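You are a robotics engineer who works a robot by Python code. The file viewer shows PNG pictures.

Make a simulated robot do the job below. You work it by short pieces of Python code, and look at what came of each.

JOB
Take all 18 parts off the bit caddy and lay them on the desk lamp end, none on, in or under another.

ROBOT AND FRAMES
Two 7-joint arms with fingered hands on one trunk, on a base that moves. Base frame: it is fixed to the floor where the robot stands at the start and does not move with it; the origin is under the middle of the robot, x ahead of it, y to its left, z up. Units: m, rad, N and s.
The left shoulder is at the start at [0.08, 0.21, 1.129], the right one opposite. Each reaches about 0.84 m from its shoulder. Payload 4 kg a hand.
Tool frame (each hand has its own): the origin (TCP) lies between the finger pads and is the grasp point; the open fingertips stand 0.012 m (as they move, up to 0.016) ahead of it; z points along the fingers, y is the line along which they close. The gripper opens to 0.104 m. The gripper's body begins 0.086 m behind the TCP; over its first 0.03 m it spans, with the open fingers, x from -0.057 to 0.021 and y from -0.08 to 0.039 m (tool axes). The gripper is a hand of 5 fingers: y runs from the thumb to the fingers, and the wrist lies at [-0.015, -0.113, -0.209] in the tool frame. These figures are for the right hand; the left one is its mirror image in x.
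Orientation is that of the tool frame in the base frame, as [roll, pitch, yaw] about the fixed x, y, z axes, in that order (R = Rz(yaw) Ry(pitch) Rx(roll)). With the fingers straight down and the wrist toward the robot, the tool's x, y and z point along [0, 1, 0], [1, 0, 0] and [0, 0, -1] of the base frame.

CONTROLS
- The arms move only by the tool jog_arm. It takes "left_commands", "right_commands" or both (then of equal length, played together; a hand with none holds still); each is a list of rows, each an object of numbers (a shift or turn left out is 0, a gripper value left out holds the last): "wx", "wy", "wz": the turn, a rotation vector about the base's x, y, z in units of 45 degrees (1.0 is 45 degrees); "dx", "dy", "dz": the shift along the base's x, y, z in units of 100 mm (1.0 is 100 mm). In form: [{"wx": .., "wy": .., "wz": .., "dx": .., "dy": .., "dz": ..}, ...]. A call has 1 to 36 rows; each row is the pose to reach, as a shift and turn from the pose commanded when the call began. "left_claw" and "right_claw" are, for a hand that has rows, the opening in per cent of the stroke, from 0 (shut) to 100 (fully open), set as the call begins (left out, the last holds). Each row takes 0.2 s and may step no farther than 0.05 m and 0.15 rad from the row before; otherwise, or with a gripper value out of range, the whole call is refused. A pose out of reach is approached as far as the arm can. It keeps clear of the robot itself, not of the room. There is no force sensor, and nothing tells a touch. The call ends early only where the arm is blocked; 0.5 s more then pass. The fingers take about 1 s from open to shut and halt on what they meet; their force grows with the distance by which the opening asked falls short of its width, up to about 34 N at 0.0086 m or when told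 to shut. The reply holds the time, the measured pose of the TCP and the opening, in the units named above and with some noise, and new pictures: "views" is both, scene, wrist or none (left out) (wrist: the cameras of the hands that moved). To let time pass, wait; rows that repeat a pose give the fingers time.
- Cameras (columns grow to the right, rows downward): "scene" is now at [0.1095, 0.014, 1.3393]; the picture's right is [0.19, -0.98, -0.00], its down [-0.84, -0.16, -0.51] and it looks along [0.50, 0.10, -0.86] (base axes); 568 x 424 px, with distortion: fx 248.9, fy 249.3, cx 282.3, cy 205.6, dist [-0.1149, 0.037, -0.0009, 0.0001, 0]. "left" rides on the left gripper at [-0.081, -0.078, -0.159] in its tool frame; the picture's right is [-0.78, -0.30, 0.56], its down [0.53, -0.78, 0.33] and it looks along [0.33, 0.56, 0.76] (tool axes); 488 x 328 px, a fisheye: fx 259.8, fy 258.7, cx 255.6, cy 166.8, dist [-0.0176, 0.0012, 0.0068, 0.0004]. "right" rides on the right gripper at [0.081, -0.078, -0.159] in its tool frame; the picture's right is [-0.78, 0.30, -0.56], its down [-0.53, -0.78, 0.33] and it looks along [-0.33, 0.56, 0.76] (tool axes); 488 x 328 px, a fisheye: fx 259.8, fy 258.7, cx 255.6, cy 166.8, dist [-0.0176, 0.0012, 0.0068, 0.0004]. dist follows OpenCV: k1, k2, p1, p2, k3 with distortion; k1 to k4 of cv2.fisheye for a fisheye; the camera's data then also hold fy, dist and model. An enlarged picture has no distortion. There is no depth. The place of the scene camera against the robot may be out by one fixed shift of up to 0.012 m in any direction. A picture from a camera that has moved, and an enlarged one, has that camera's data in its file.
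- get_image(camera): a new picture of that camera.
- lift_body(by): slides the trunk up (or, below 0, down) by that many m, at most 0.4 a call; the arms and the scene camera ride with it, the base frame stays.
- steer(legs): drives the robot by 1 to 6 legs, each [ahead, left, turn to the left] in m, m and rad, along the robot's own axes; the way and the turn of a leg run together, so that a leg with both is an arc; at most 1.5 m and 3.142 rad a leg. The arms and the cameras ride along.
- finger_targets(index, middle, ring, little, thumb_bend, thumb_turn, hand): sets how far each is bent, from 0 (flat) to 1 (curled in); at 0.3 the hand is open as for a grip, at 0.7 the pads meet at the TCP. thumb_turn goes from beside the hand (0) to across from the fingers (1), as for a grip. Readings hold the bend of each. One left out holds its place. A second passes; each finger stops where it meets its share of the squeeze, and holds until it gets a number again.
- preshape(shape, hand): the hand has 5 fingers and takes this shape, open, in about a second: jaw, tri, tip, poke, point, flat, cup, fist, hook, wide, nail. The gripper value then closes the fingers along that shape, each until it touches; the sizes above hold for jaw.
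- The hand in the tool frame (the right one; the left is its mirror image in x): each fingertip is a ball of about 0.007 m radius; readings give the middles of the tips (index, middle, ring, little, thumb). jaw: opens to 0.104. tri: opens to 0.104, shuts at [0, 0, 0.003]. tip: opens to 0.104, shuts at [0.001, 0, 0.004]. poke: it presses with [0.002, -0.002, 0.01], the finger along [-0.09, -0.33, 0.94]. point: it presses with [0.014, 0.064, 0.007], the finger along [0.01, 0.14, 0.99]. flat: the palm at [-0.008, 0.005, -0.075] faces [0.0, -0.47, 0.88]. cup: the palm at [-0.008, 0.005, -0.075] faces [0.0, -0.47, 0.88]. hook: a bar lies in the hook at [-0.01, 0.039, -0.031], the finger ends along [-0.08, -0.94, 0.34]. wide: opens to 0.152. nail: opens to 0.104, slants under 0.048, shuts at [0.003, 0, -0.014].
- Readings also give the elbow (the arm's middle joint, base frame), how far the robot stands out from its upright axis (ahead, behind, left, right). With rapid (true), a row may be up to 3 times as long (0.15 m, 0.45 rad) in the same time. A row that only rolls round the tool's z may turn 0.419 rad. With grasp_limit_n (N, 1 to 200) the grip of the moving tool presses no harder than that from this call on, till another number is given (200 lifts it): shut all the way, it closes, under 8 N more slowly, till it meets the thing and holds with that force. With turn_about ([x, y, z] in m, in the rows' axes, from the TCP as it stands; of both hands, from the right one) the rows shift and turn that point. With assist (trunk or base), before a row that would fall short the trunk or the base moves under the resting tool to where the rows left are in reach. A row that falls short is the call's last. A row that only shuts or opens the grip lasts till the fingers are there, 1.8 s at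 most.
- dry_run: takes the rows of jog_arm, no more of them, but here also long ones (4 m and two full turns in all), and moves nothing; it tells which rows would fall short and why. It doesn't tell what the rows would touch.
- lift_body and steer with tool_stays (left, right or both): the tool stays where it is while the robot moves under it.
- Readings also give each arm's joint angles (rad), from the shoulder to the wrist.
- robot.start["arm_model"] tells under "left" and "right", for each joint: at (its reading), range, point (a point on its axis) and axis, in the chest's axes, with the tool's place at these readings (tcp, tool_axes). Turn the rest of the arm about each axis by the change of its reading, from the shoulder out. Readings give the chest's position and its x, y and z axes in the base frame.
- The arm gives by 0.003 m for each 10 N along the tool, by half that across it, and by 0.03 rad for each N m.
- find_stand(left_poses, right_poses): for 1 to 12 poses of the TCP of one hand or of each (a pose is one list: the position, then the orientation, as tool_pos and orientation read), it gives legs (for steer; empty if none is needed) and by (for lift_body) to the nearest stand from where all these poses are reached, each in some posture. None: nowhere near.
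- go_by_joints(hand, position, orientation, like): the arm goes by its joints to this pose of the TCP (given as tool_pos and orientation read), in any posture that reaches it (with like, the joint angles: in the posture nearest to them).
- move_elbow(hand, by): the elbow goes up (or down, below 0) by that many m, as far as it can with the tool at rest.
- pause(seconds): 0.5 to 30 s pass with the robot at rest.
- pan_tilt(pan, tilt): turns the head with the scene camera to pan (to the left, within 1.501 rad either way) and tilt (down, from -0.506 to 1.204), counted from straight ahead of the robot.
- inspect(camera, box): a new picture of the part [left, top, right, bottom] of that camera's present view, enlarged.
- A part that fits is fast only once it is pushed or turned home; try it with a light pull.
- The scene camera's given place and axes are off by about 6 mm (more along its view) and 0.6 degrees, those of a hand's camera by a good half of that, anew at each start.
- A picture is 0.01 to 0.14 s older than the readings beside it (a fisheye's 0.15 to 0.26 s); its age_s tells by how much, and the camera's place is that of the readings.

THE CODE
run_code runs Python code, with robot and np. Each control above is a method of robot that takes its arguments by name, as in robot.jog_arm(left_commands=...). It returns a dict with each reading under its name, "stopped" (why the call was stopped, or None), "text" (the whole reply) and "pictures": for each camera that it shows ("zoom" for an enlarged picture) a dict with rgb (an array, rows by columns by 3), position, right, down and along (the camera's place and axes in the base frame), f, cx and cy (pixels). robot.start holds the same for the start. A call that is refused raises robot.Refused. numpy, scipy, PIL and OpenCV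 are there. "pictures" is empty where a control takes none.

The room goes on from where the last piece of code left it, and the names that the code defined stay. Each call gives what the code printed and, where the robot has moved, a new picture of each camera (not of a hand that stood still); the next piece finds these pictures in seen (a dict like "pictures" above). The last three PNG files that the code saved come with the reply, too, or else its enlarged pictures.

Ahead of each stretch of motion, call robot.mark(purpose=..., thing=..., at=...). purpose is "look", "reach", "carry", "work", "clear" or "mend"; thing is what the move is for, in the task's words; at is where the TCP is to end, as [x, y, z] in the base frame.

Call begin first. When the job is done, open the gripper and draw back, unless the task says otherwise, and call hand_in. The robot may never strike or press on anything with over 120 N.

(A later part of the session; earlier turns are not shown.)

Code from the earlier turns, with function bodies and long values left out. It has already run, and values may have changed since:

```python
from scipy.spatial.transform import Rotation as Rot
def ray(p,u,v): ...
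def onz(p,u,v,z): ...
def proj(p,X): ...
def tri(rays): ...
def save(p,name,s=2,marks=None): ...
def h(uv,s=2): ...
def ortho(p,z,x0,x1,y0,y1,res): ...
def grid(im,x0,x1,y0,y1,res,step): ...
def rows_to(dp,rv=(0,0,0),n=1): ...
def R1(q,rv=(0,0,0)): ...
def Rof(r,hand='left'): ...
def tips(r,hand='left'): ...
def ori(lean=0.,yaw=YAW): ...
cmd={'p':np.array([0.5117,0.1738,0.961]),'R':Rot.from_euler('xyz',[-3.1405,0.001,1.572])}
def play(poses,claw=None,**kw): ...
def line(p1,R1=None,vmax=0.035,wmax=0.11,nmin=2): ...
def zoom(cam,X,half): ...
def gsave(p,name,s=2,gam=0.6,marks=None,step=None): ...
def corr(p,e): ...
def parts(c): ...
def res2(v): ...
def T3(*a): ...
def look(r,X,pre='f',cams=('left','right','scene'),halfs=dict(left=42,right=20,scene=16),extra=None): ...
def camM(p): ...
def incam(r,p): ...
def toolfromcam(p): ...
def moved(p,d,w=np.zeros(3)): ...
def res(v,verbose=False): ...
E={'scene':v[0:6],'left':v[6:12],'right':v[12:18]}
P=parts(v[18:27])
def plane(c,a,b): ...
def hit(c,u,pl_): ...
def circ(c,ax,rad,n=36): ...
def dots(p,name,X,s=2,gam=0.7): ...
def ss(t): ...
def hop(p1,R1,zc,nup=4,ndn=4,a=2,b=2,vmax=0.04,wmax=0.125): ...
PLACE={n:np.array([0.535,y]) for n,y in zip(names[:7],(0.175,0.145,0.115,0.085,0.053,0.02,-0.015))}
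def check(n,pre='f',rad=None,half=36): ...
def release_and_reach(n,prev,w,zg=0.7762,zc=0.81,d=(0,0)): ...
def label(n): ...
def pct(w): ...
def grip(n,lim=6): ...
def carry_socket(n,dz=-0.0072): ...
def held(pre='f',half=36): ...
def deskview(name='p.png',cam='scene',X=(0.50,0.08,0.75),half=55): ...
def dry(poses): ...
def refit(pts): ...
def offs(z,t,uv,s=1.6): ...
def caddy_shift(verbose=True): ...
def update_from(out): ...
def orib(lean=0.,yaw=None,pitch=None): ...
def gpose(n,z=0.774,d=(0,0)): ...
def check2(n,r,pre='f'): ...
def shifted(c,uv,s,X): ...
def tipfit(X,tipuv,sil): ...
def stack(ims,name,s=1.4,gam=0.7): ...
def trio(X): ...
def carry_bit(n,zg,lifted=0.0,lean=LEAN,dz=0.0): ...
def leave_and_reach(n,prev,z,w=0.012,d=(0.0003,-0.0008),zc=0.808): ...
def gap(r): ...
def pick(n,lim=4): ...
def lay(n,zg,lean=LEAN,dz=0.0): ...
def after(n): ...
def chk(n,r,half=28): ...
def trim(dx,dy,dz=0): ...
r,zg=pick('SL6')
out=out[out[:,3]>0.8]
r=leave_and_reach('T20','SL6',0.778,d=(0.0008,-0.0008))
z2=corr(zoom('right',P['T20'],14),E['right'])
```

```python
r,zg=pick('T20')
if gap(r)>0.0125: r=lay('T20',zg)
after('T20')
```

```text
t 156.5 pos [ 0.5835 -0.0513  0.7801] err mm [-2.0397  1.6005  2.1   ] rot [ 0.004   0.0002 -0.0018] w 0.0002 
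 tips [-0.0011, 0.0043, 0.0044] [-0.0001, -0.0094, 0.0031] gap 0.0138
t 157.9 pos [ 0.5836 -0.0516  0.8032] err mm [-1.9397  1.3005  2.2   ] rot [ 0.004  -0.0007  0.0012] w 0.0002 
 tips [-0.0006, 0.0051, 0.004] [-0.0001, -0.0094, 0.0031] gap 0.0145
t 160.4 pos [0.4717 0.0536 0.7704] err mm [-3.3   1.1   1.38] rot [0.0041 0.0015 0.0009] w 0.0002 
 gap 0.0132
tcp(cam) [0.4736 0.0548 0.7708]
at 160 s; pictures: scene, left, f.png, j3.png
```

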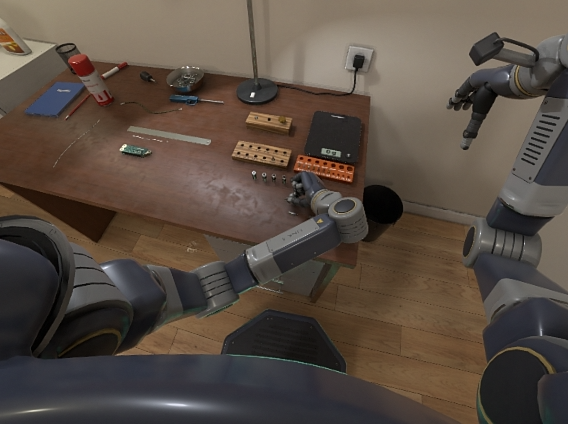

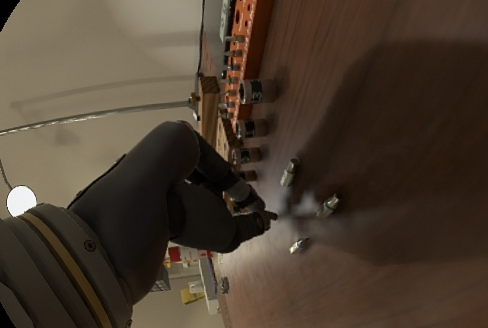

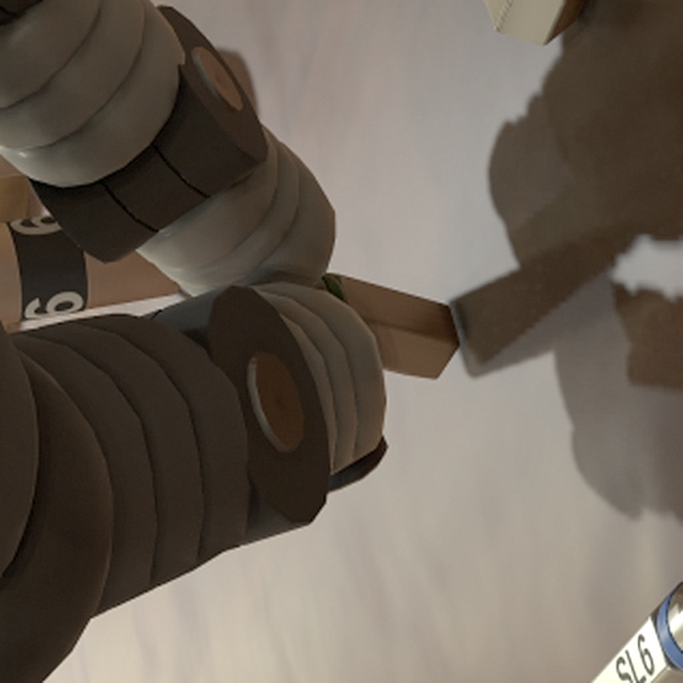

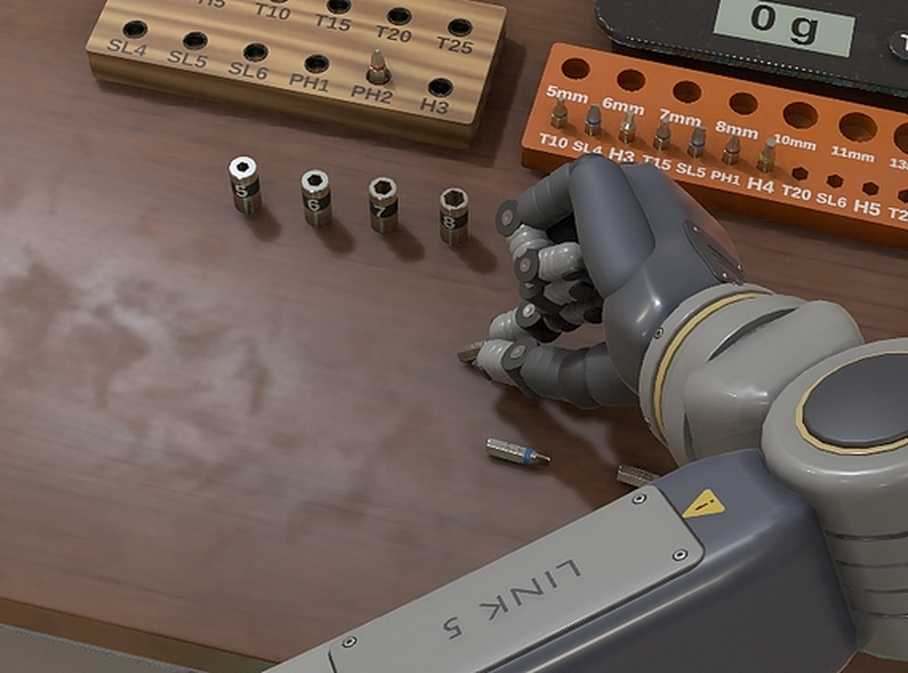

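```python
def upd():
    out,c=caddy_shift(False); ok=out[(out[:,3]>0.82)&(np.abs(out[:,2]-np.median(out[out[:,3]>0.82,2]))<0.002)] if (out[:,3]>0.82).any() else out[:0]
    print(ok)
    if len(ok)>=3: update_from(ok)
upd()
r=leave_and_reach('H4','T20',0.777,d=(0.0010,-0.0010))
zz,cc=chk('H4',r)
z2=corr(zoom('right',P['H4'],14),E['right']); gsave(z2,'j2.png',1.4,0.7)
```

```text
[[ 0.015   0.0004  0.0076  0.8396]
 [-0.01   -0.0004  0.0076  0.8704]
 [-0.035  -0.0012  0.0076  0.932 ]
 [-0.06   -0.002   0.008   0.9016]
 [-0.085  -0.0024  0.008   0.8676]
 [-0.105  -0.0028  0.008   0.8887]]
t 161.9 pos [0.4716 0.0536 0.7707] err mm [-3.4   1.1   1.68] rot [0.0021 0.0016 0.0009] w 0.0101 
t 164.9 pos [ 0.5854 -0.0372  0.7787] err mm [-1.5019  0.9449  1.7   ] rot [ 0.0011  0.0014 -0.0028] w 0.01 
tcp [ 0.5856 -0.0363  0.7783] pinch [ 0.5838 -0.0376  0.7752] part [ 0.584  -0.0385  0.78  ] mark px [287.1186 343.751 ]
at 165 s; pictures: scene, left, f1.png, j2.png
```

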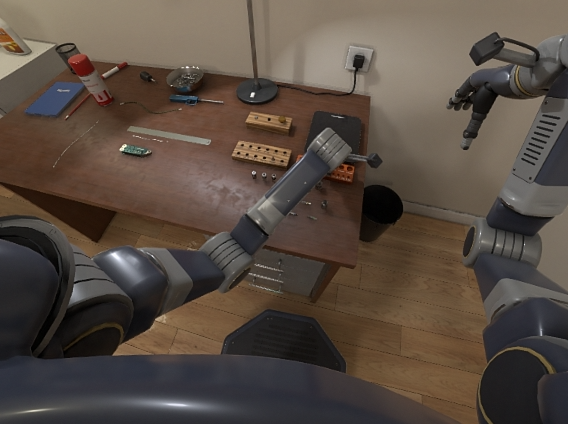

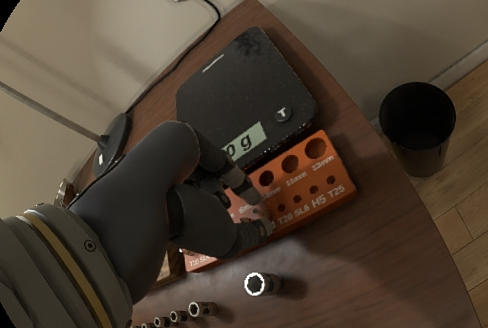

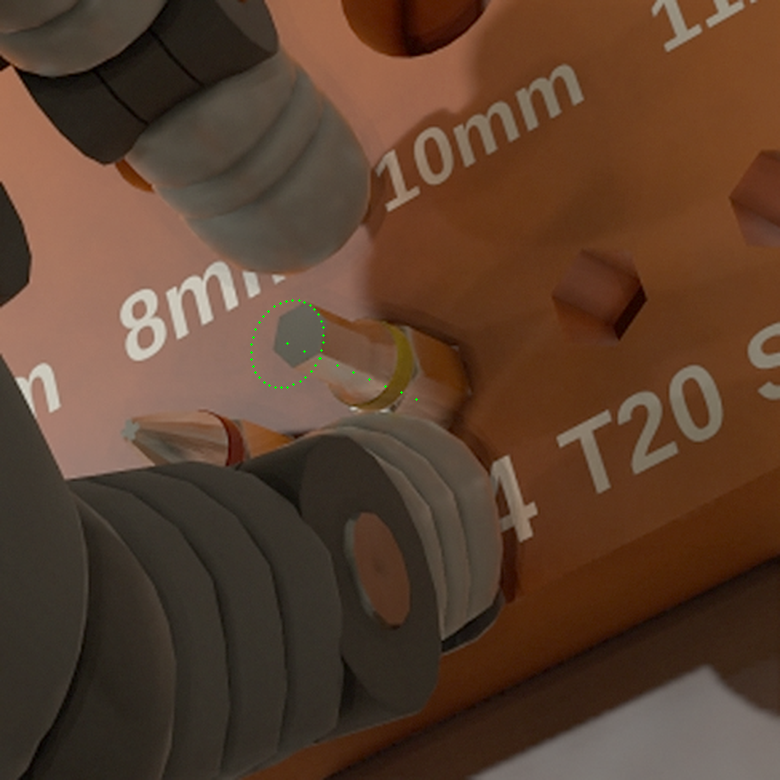

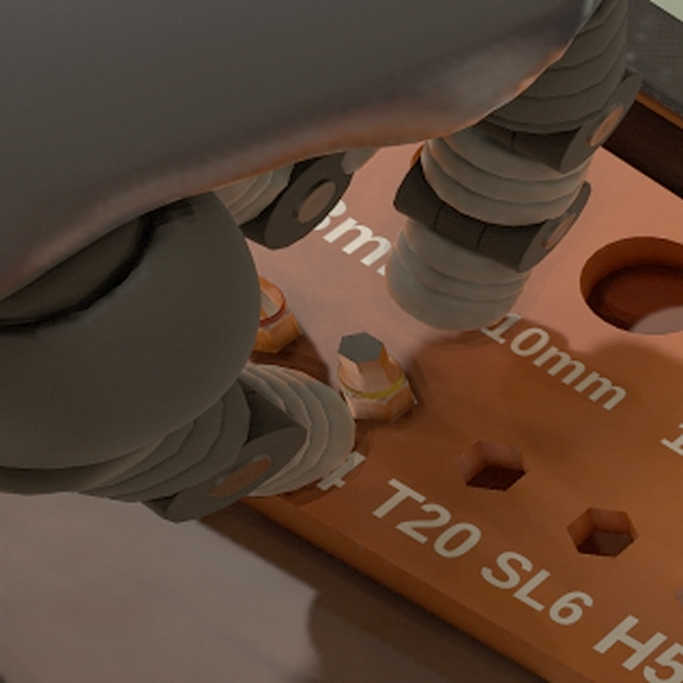

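```python
z3=corr(zoom('scene',[0.47,0.0,0.755],36),E['scene']); gsave(z3,'j3.png',1.6,0.8)
z4=corr(zoom('right',[0.48,-0.02,0.755],45),E['right']); gsave(z4,'j4.png',1.6,0.8)
g=robot.get_image(camera='right'); save(g['pictures']['right'],'j5.png',1.5)
```

```text
at 165 s; pictures: j3.png, j4.png, j5.png
```

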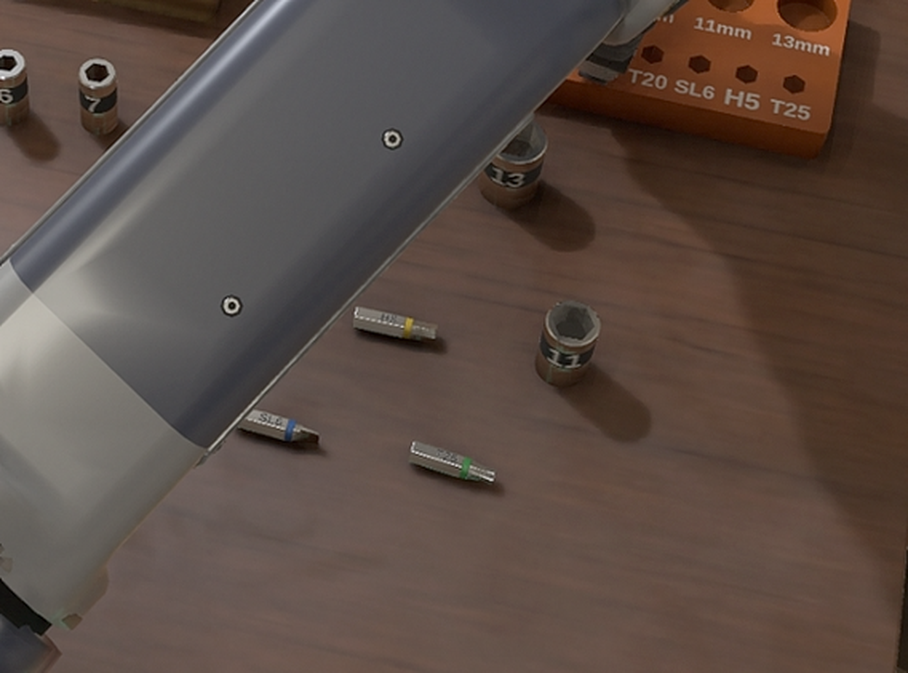

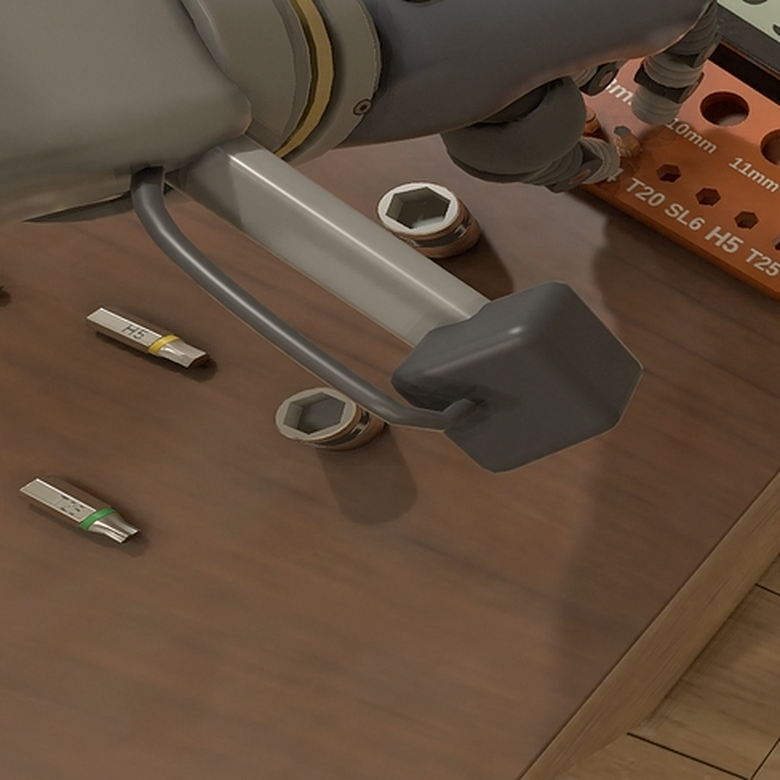

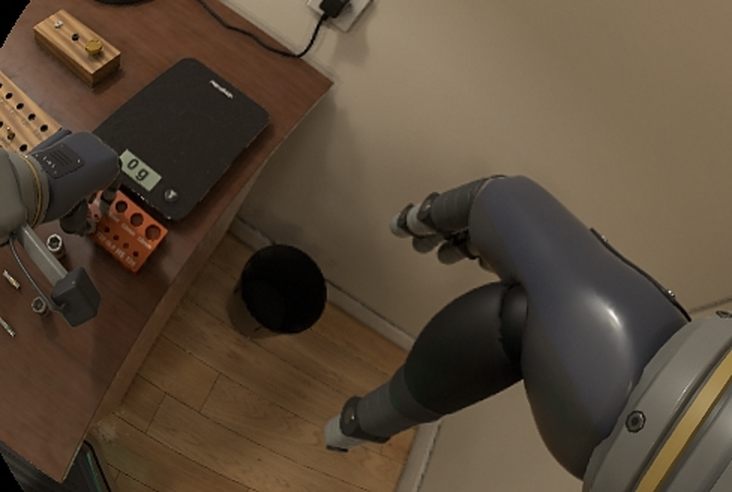

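```python
print('socket 11 now',onz(z3,*h((572,320),1.6),0.775),'13',onz(z3,*h((513,150),1.6),0.775))
for n in ('PH1','T15','SL4'): PLACE[n][0]=0.468
for n in ('H4','SL5','H3','T10'): PLACE[n][0]=0.432
r,zg=pick('H4')
if gap(r)>0.0122: r=lay('H4',zg)
after('H4')
```

```text
socket 11 now [ 0.4719 -0.0372  0.775 ] 13 [ 0.529  -0.0137  0.775 ]
t 165.8 pos [ 0.5857 -0.0367  0.7784] err mm [-1.2019  1.4449  1.4   ] rot [ 0.0011  0.0024 -0.0028] w 0.0 
 tips [-0.0012, 0.0071, 0.0035] [0.0003, -0.0095, 0.0042] gap 0.0167
t 167.3 pos [ 0.5857 -0.0381  0.8011] err mm [-1.2019  0.0449  1.1   ] rot [ 0.0001  0.0014 -0.0038] w 0.0014 
 tips [-0.0022, 0.0069, 0.0045] [-0.0001, -0.0077, 0.0029] gap 0.0148
t 169.8 pos [0.4307 0.075  0.7677] err mm [-1.3     0.      0.1016] rot [0.0062 0.005  0.0004] w 0.0014 
 gap 0.0144
tcp(cam) [0.4296 0.0759 0.7681]
at 170 s; pictures: scene, left, f.png, j3.png
```

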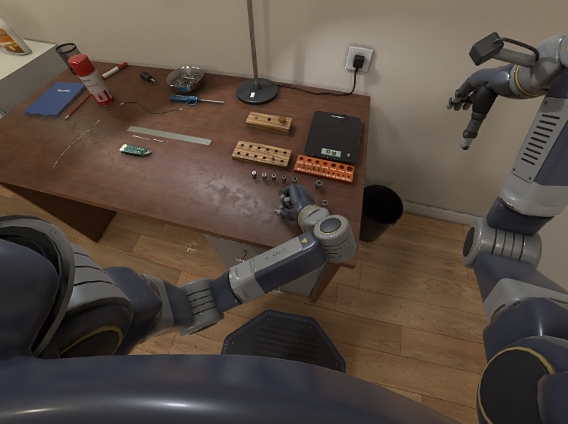

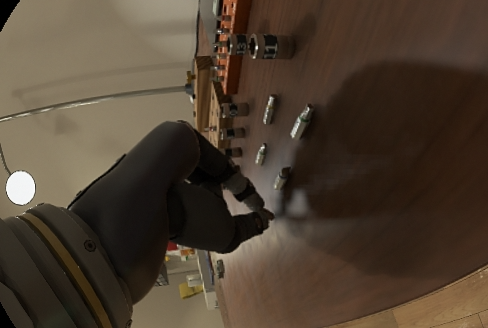

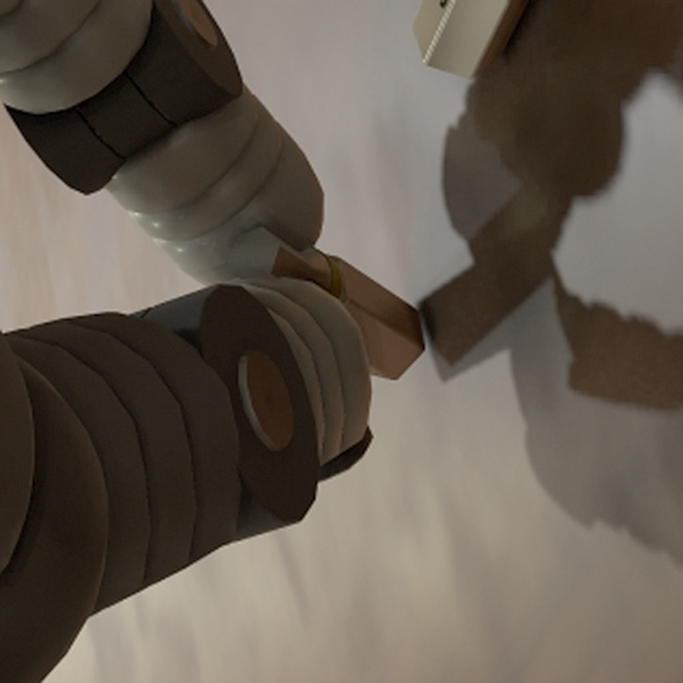

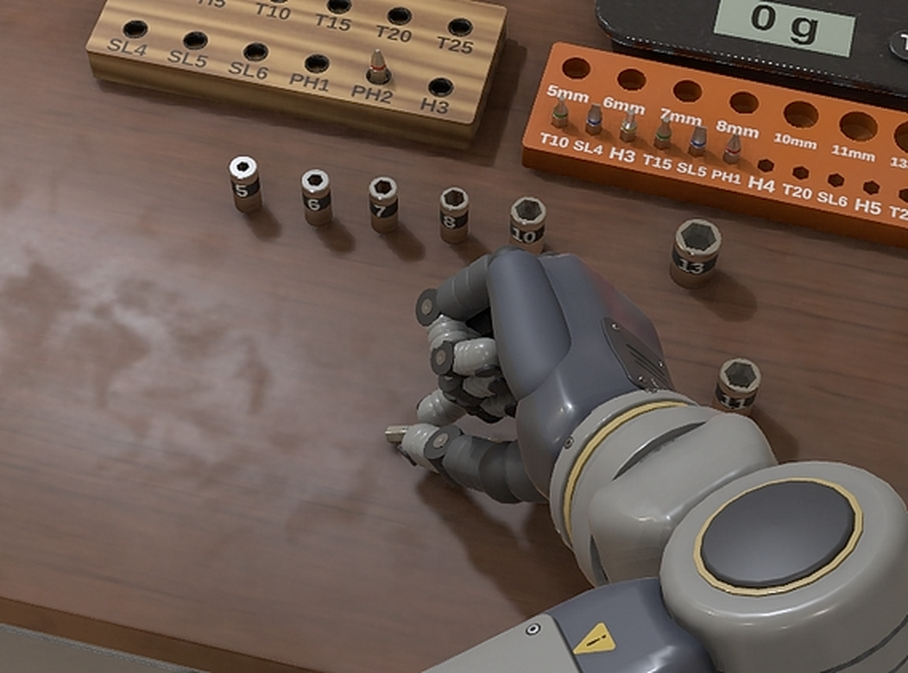

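```python
def leave_and_reach(n,prev,z,w=0.012,d=(0.0010,-0.0011),zc=0.813):
    robot.mark(purpose='clear',thing=label(prev),at=[float(x) for x in cmd['p']])
    play([(cmd['p'].copy(),cmd['R'])],claw=pct(w))
    tg,R=gpose(n,z=z,d=d)
    robot.mark(purpose='reach',thing=label(n),at=[float(x) for x in tg])
    p0,R0=cmd['p'].copy(),cmd['R']; w_=(R*R0.inv()).as_rotvec()
    nl=int(np.ceil(1.35*max(np.linalg.norm((tg-p0)[:2])/0.04,np.linalg.norm(w_)/0.135)))+1
    def es(t): t=np.clip(t,0,1); return 0.7*ss(t)+0.3*t
    N=2+nl+4; poses=[]
    for k in range(1,N+1):
        s=es((k-2)/nl); z_=p0[2]+(zc-p0[2])*ss(k/4)+(z-zc)*ss((k-(N-6))/5)
        poses.append((np.r_[p0[:2]+(tg-p0)[:2]*s,z_],Rot.from_rotvec(w_*es((k-1)/(nl+1)))*R0))
    return play(poses)
upd()
r=leave_and_reach('PH1','H4',0.7762)
zz,cc=chk('PH1',r)
z2=corr(zoom('right',P['PH1'],14),E['right']); gsave(z2,'j2.png',1.4,0.7)
```

```text
[[ 0.015   0.0004  0.0072  0.921 ]
 [-0.01    0.      0.0076  0.8898]
 [-0.035  -0.0008  0.0076  0.9508]
 [-0.06   -0.0016  0.0076  0.9311]
 [-0.085  -0.002   0.0076  0.897 ]
 [-0.105  -0.0024  0.0076  0.925 ]]
t 171.1 pos [0.4308 0.0753 0.7678] err mm [-1.2     0.3     0.2016] rot [0.0032 0.0051 0.0004] w 0.0117 
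t 174.3 pos [ 0.5869 -0.0214  0.7784] err mm [-1.4616  2.0893  2.2   ] rot [0.0011 0.0024 0.0012] w 0.0118 
tcp [ 0.5864 -0.0222  0.7777] pinch [ 0.5845 -0.0235  0.7746] part [ 0.5855 -0.0237  0.78  ] mark px [293.7875 354.17  ]
at 174 s; pictures: scene, left, f1.png, j2.png
```

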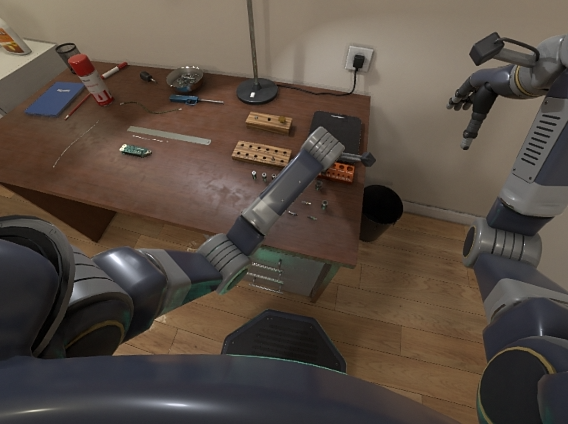

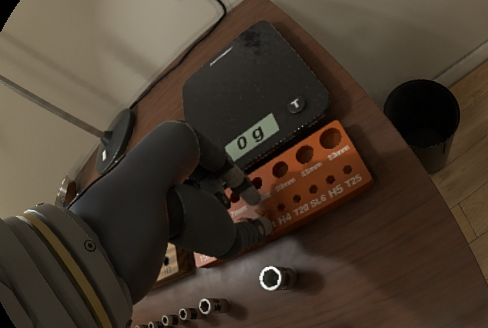

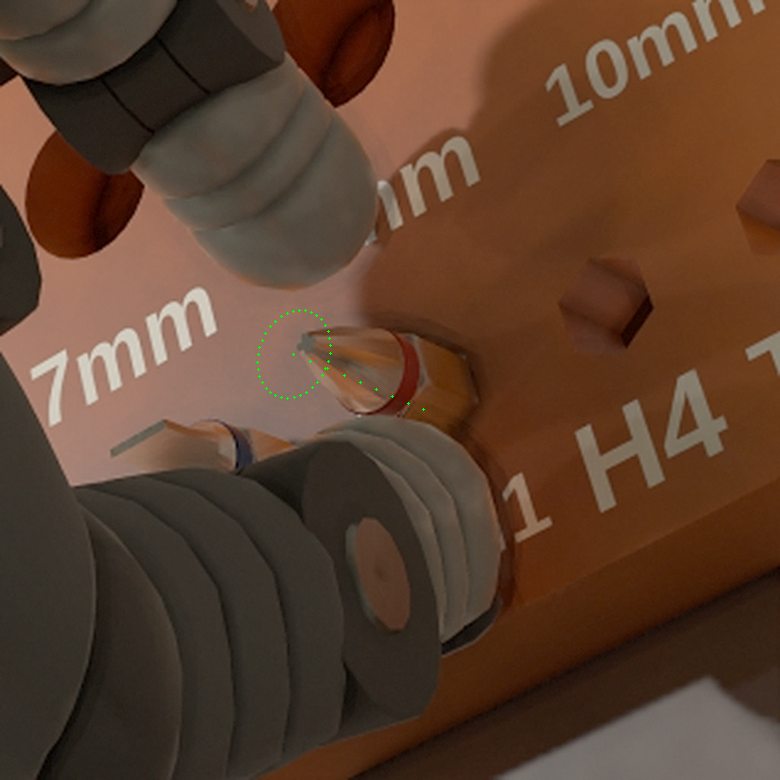

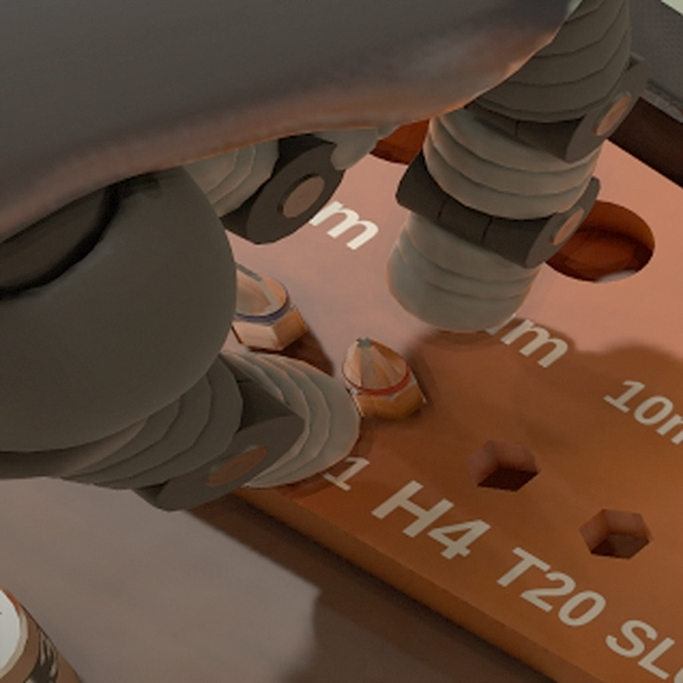

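```python
trim(-0.0008,0.0002)
r,zg=pick('PH1',lim=3)
zz=held(half=30)
```

```text
t 174.9 pos [ 0.5858 -0.0222  0.7771] err mm [-2.7291  2.0967  0.9   ] rot [0.0011 0.0024 0.0012] w 0.0118 
t 176.2 pos [ 0.5856 -0.0223  0.7771] err mm [-2.9291  1.9967  0.9   ] rot [0.0011 0.0024 0.0012] w 0.0015 
 tips [-0.0016, 0.0078, 0.0045] [-0.0001, -0.0092, 0.0028] gap 0.0172
t 177.6 pos [ 0.5868 -0.0225  0.8003] err mm [-1.7291  1.7967  1.1   ] rot [ 0.0011  0.0014 -0.0008] w 0.0002 
 tips [-0.0004, 0.0066, 0.0039] [-0.0001, -0.0092, 0.0028] gap 0.0158
tcp(cam) [ 0.5869 -0.0223  0.7991]
at 178 s; pictures: scene, left, f.png
```

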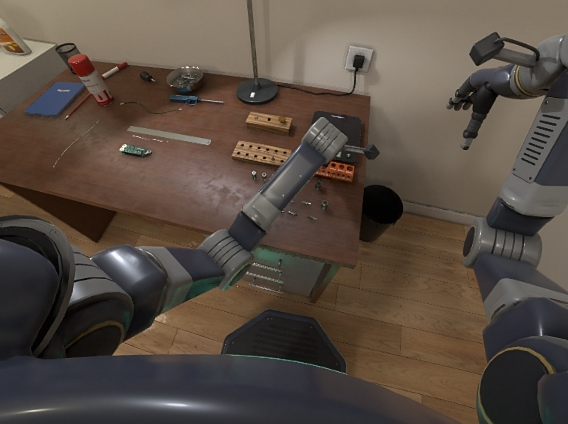

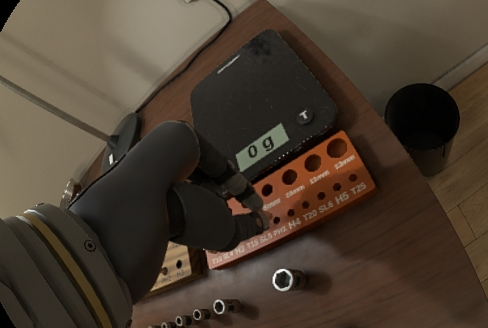

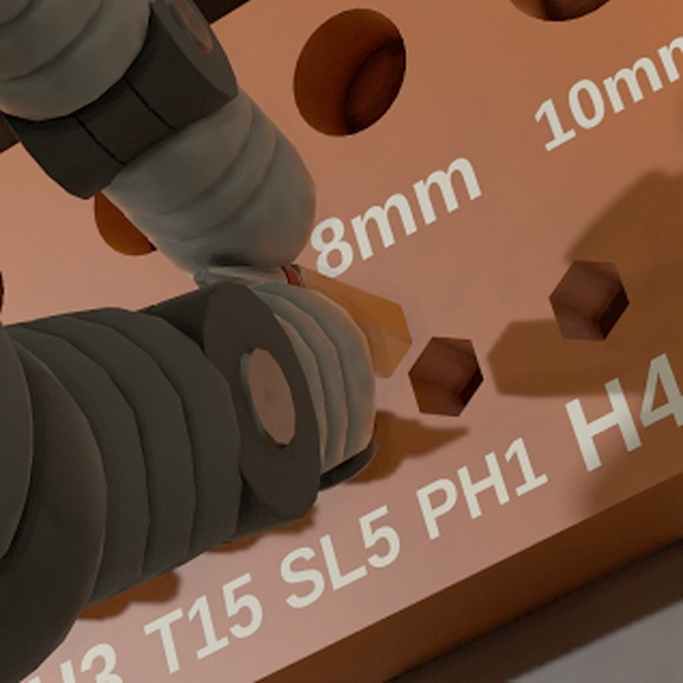

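```python
r=lay('PH1',zg)
after('PH1')
```

```text
t 180.3 pos [0.4671 0.0992 0.7673] err mm [-0.9     1.7     0.7936] rot [0.0001 0.0031 0.0003] w 0.0002 
 gap 0.0158
tcp(cam) [0.4677 0.0997 0.7657]
at 180 s; pictures: scene, left, f.png, j3.png
```

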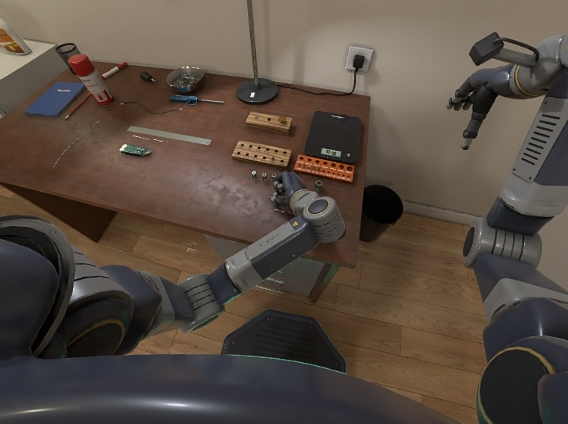

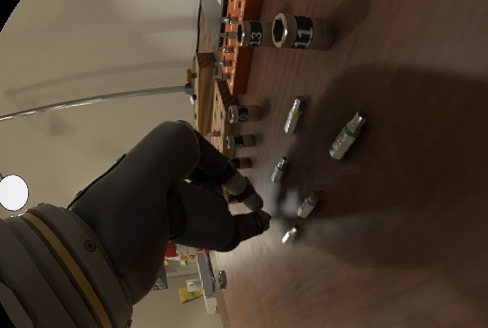

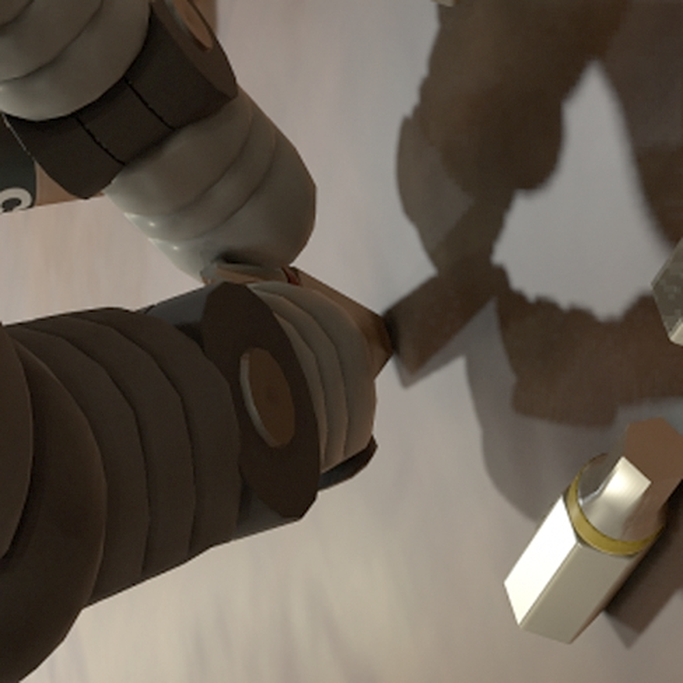

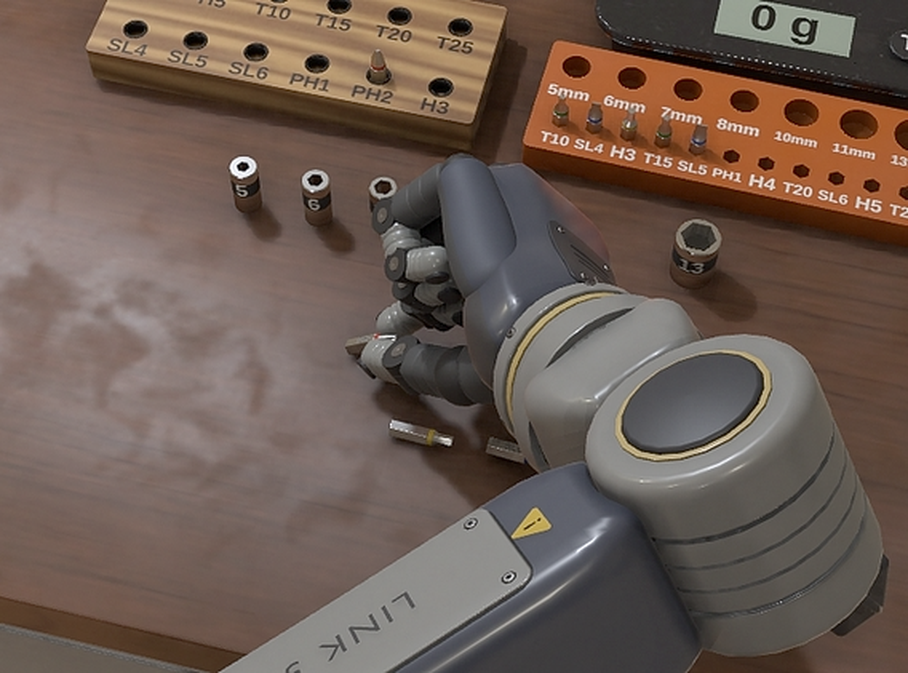

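```python
upd()
r=leave_and_reach('SL5','PH1',0.777,d=(0.0010,-0.0016))
zz,cc=chk('SL5',r)
def where(uv):
    X=onz(zz,*h(uv,1.6),0.780); d=cmd['R'].inv().apply(np.r_[X[:2]-cc[:2],0]); print('bit - pinch, tool axes mm',d[:2]*1000); return d
z2=corr(zoom('right',P['SL5'],14),E['right']); gsave(z2,'j2.png',1.4,0.7)
```

```text
[[ 0.015   0.0012  0.0072  0.924 ]
 [-0.01    0.0008  0.0076  0.9161]
 [-0.035   0.      0.0076  0.908 ]
 [-0.06   -0.0004  0.0076  0.9416]
 [-0.085  -0.0012  0.0076  0.8991]
 [-0.105  -0.0016  0.0076  0.8951]]
t 181.7 pos [0.4671 0.0991 0.7672] err mm [-0.9     1.6     0.6936] rot [0.0001 0.0031 0.0003] w 0.0117 
t 185.0 pos [ 0.5892 -0.0082  0.7781] err mm [-1.1393  0.8338  1.1   ] rot [ 0.002   0.0003 -0.0008] w 0.0118 
tcp [ 0.589  -0.0083  0.7779] pinch [ 0.5872 -0.0096  0.7748] part [ 0.5875 -0.0088  0.78  ] mark px [307.1956 331.2142]
at 185 s; pictures: scene, left, f1.png, j2.png
```

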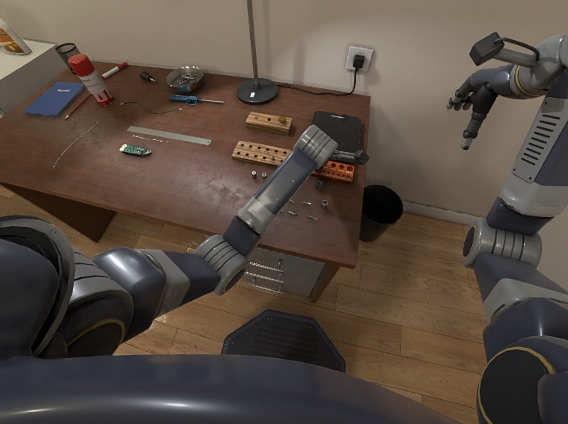

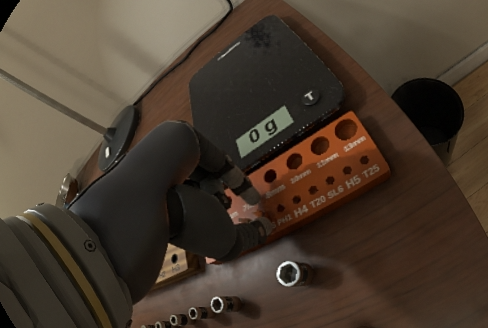

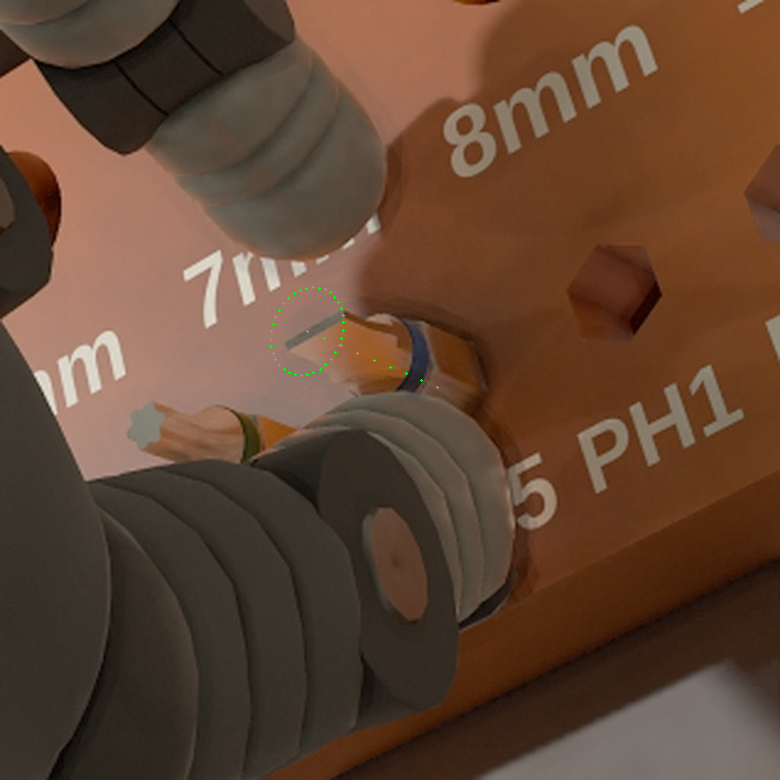

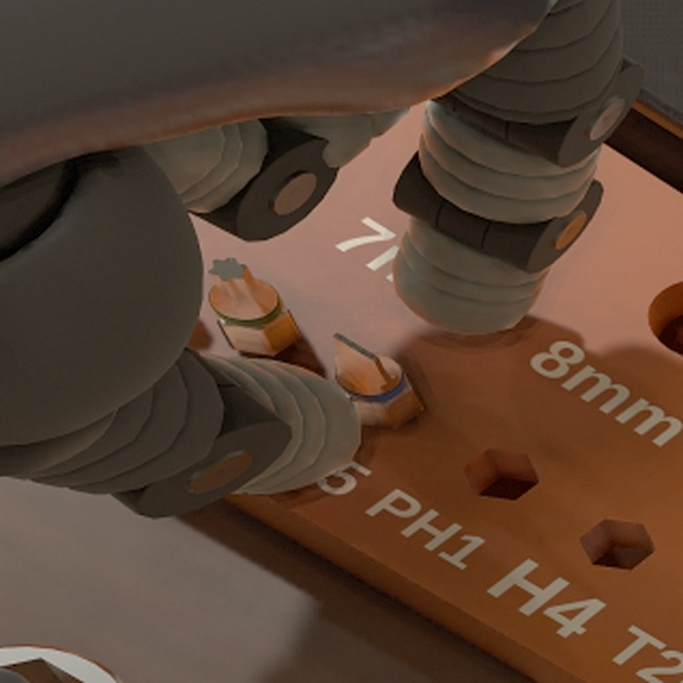

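```python
where((314,330))
r,zg=pick('SL5',lim=4)
zz=held(half=30)
```

```text
bit - pinch, tool axes mm [-0.5266 -0.1931]
t 186.3 pos [ 0.5881 -0.0071  0.7794] err mm [-2.2393  1.9338  2.4   ] rot [ 0.001   0.0004 -0.0008] w 0.0021 
 tips [-0.0008, 0.0059, 0.0042] [0.0005, -0.0092, 0.0032] gap 0.0152
t 187.7 pos [ 0.5888 -0.0098  0.8025] err mm [-1.5393 -0.7662  2.5   ] rot [ 0.001   0.0004 -0.0008] w 0.0016 
 tips [-0.0019, 0.0041, 0.0044] [0.0002, -0.0082, 0.0015] gap 0.0128
tcp(cam) [ 0.5885 -0.009   0.8014]
at 188 s; pictures: scene, left, f.png
```

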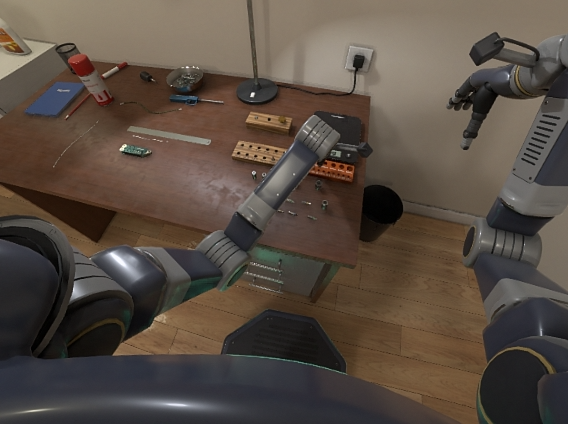

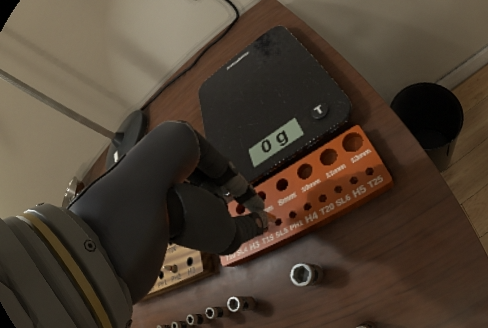

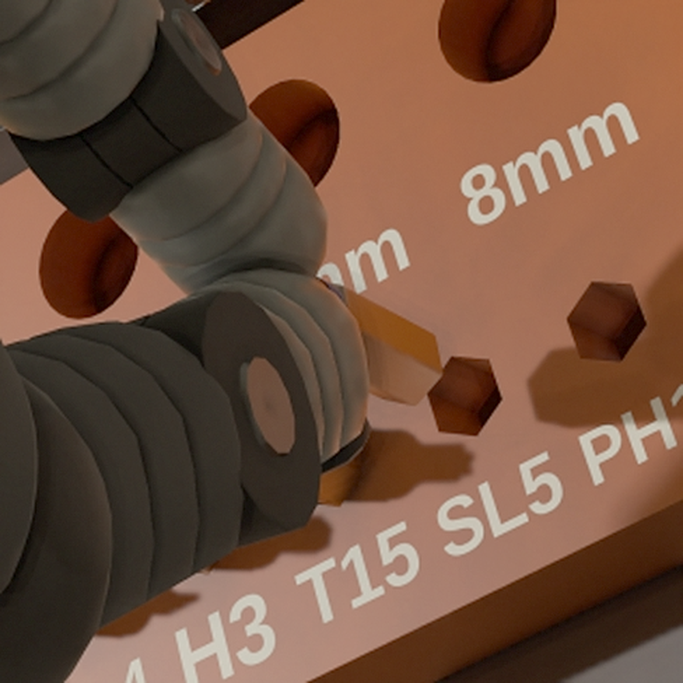

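```python
r=lay('SL5',zg,dz=0.001)
after('SL5')
```

```text
t 190.3 pos [0.431 0.122 0.771] err mm [-1.    2.    1.76] rot [ 0.0031  0.0016 -0.0021] w 0.0016 
 gap 0.0122
tcp(cam) [0.4309 0.1222 0.7692]
at 190 s; pictures: scene, left, f.png, j3.png
```

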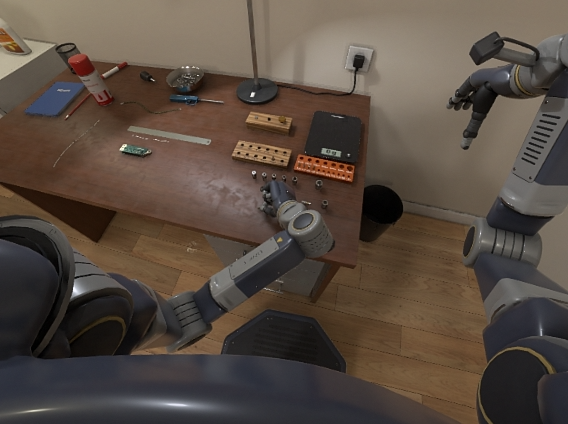

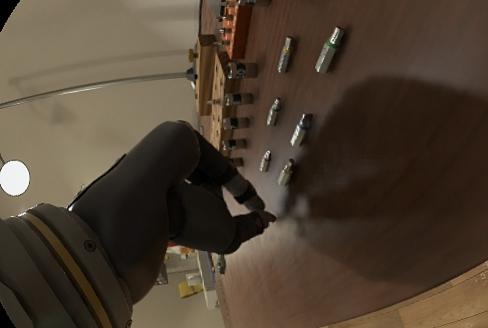

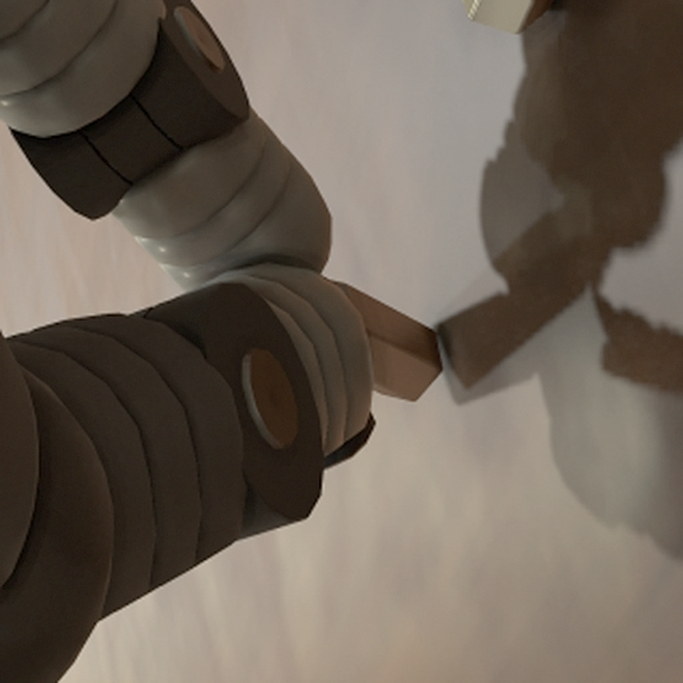

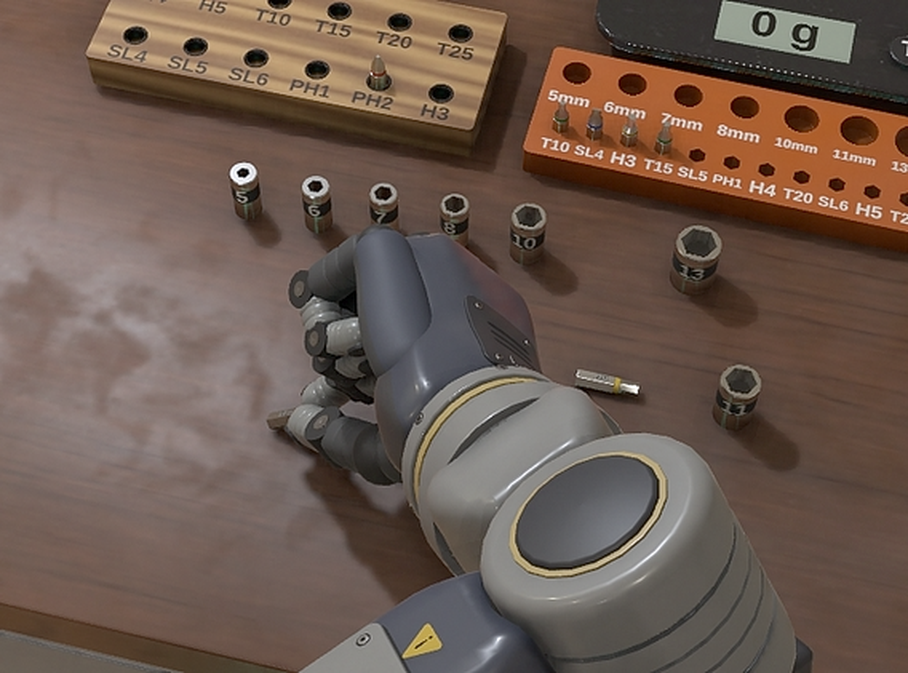

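```python
upd()
r=leave_and_reach('T15','SL5',0.7778,d=(0.0010,-0.0016))
zz,cc=chk('T15',r)
z2=corr(zoom('right',P['T15'],14),E['right']); gsave(z2,'j2.png',1.4,0.7)
```

```text
[[ 0.015   0.0012  0.0072  0.9287]
 [-0.01    0.0008  0.0072  0.93  ]
 [-0.035   0.0004  0.0072  0.914 ]
 [-0.06   -0.0004  0.0076  0.9206]
 [-0.085  -0.0012  0.0076  0.8714]
 [-0.105  -0.0012  0.0076  0.9088]]
t 191.8 pos [0.4311 0.122  0.7711] err mm [-0.9   2.    1.86] rot [ 0.0031  0.0016 -0.0021] w 0.0117 
t 195.0 pos [0.5902 0.0084 0.7783] err mm [-1.3103  2.6782  0.5   ] rot [-0.0009  0.0014  0.0022] w 0.0118 
tcp [0.591  0.0066 0.7789] pinch [0.5891 0.0052 0.7758] part [0.5886 0.006  0.78  ] mark px [292.8145 322.6212]
at 195 s; pictures: scene, left, f1.png, j2.png
```

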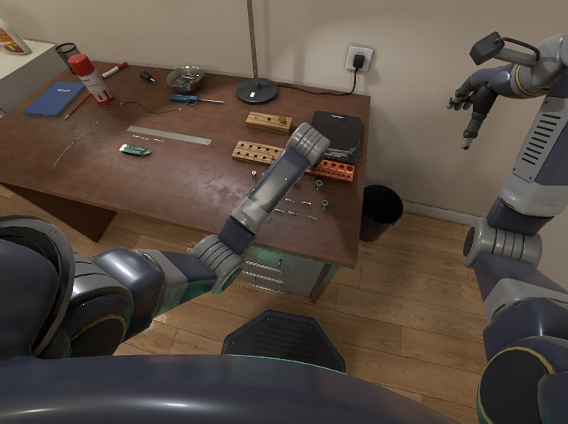

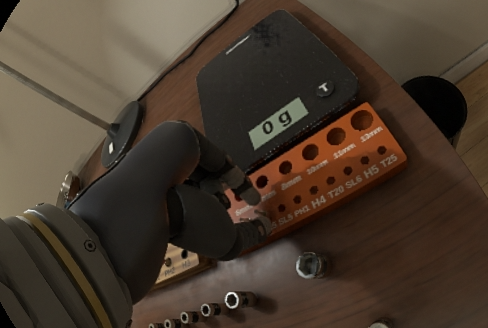

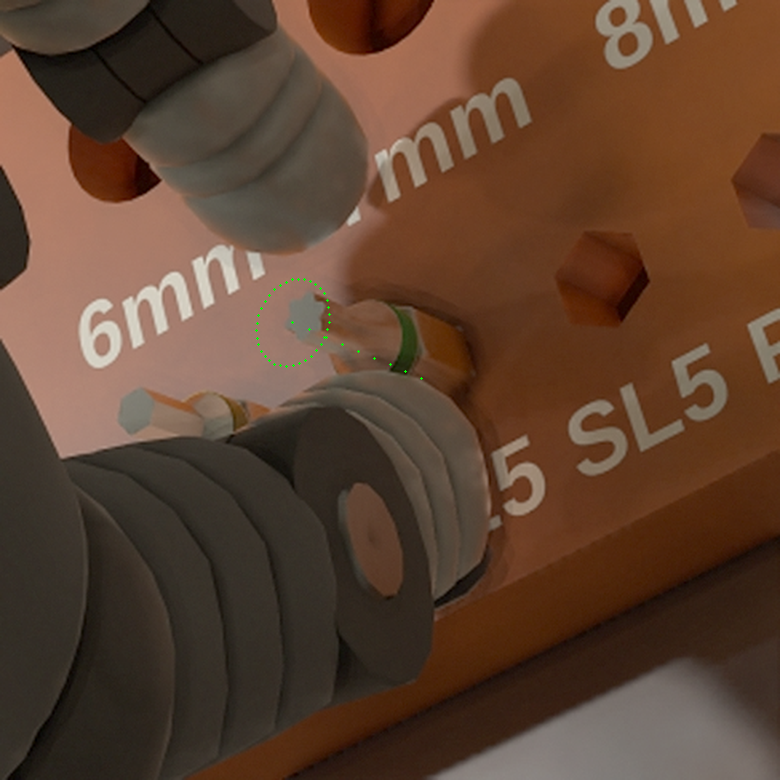

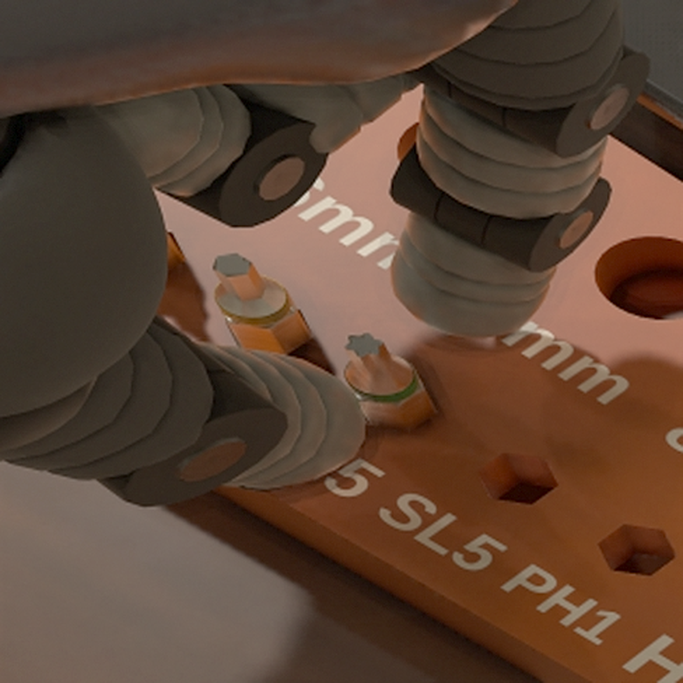

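```python
d=where((306,314))
trim(d[0]+0.0004,0,0.0004)
r,zg=pick('T15',lim=3.5)
zz=held(half=30)
```

```text
bit - pinch, tool axes mm [-1.1573  0.0438]
t 195.6 pos [0.5901 0.0069 0.7789] err mm [-1.38    1.9348  0.7   ] rot [0.0011 0.0014 0.0022] w 0.0118 
t 196.7 pos [0.5901 0.0069 0.7793] err mm [-1.38    1.9348  1.1   ] rot [0.002  0.0003 0.0012] w 0.001 
 tips [-0.0029, 0.0054, 0.0042] [0.0003, -0.0089, 0.0026] gap 0.0147
t 198.1 pos [0.5906 0.0063 0.802 ] err mm [-0.88    1.3348  0.8   ] rot [0.002  0.0003 0.0002] w 0.0003 
 tips [-0.0029, 0.0054, 0.0042] [0.0003, -0.0089, 0.0026] gap 0.0147
tcp(cam) [0.5902 0.007  0.801 ]
at 198 s; pictures: scene, left, f.png
```

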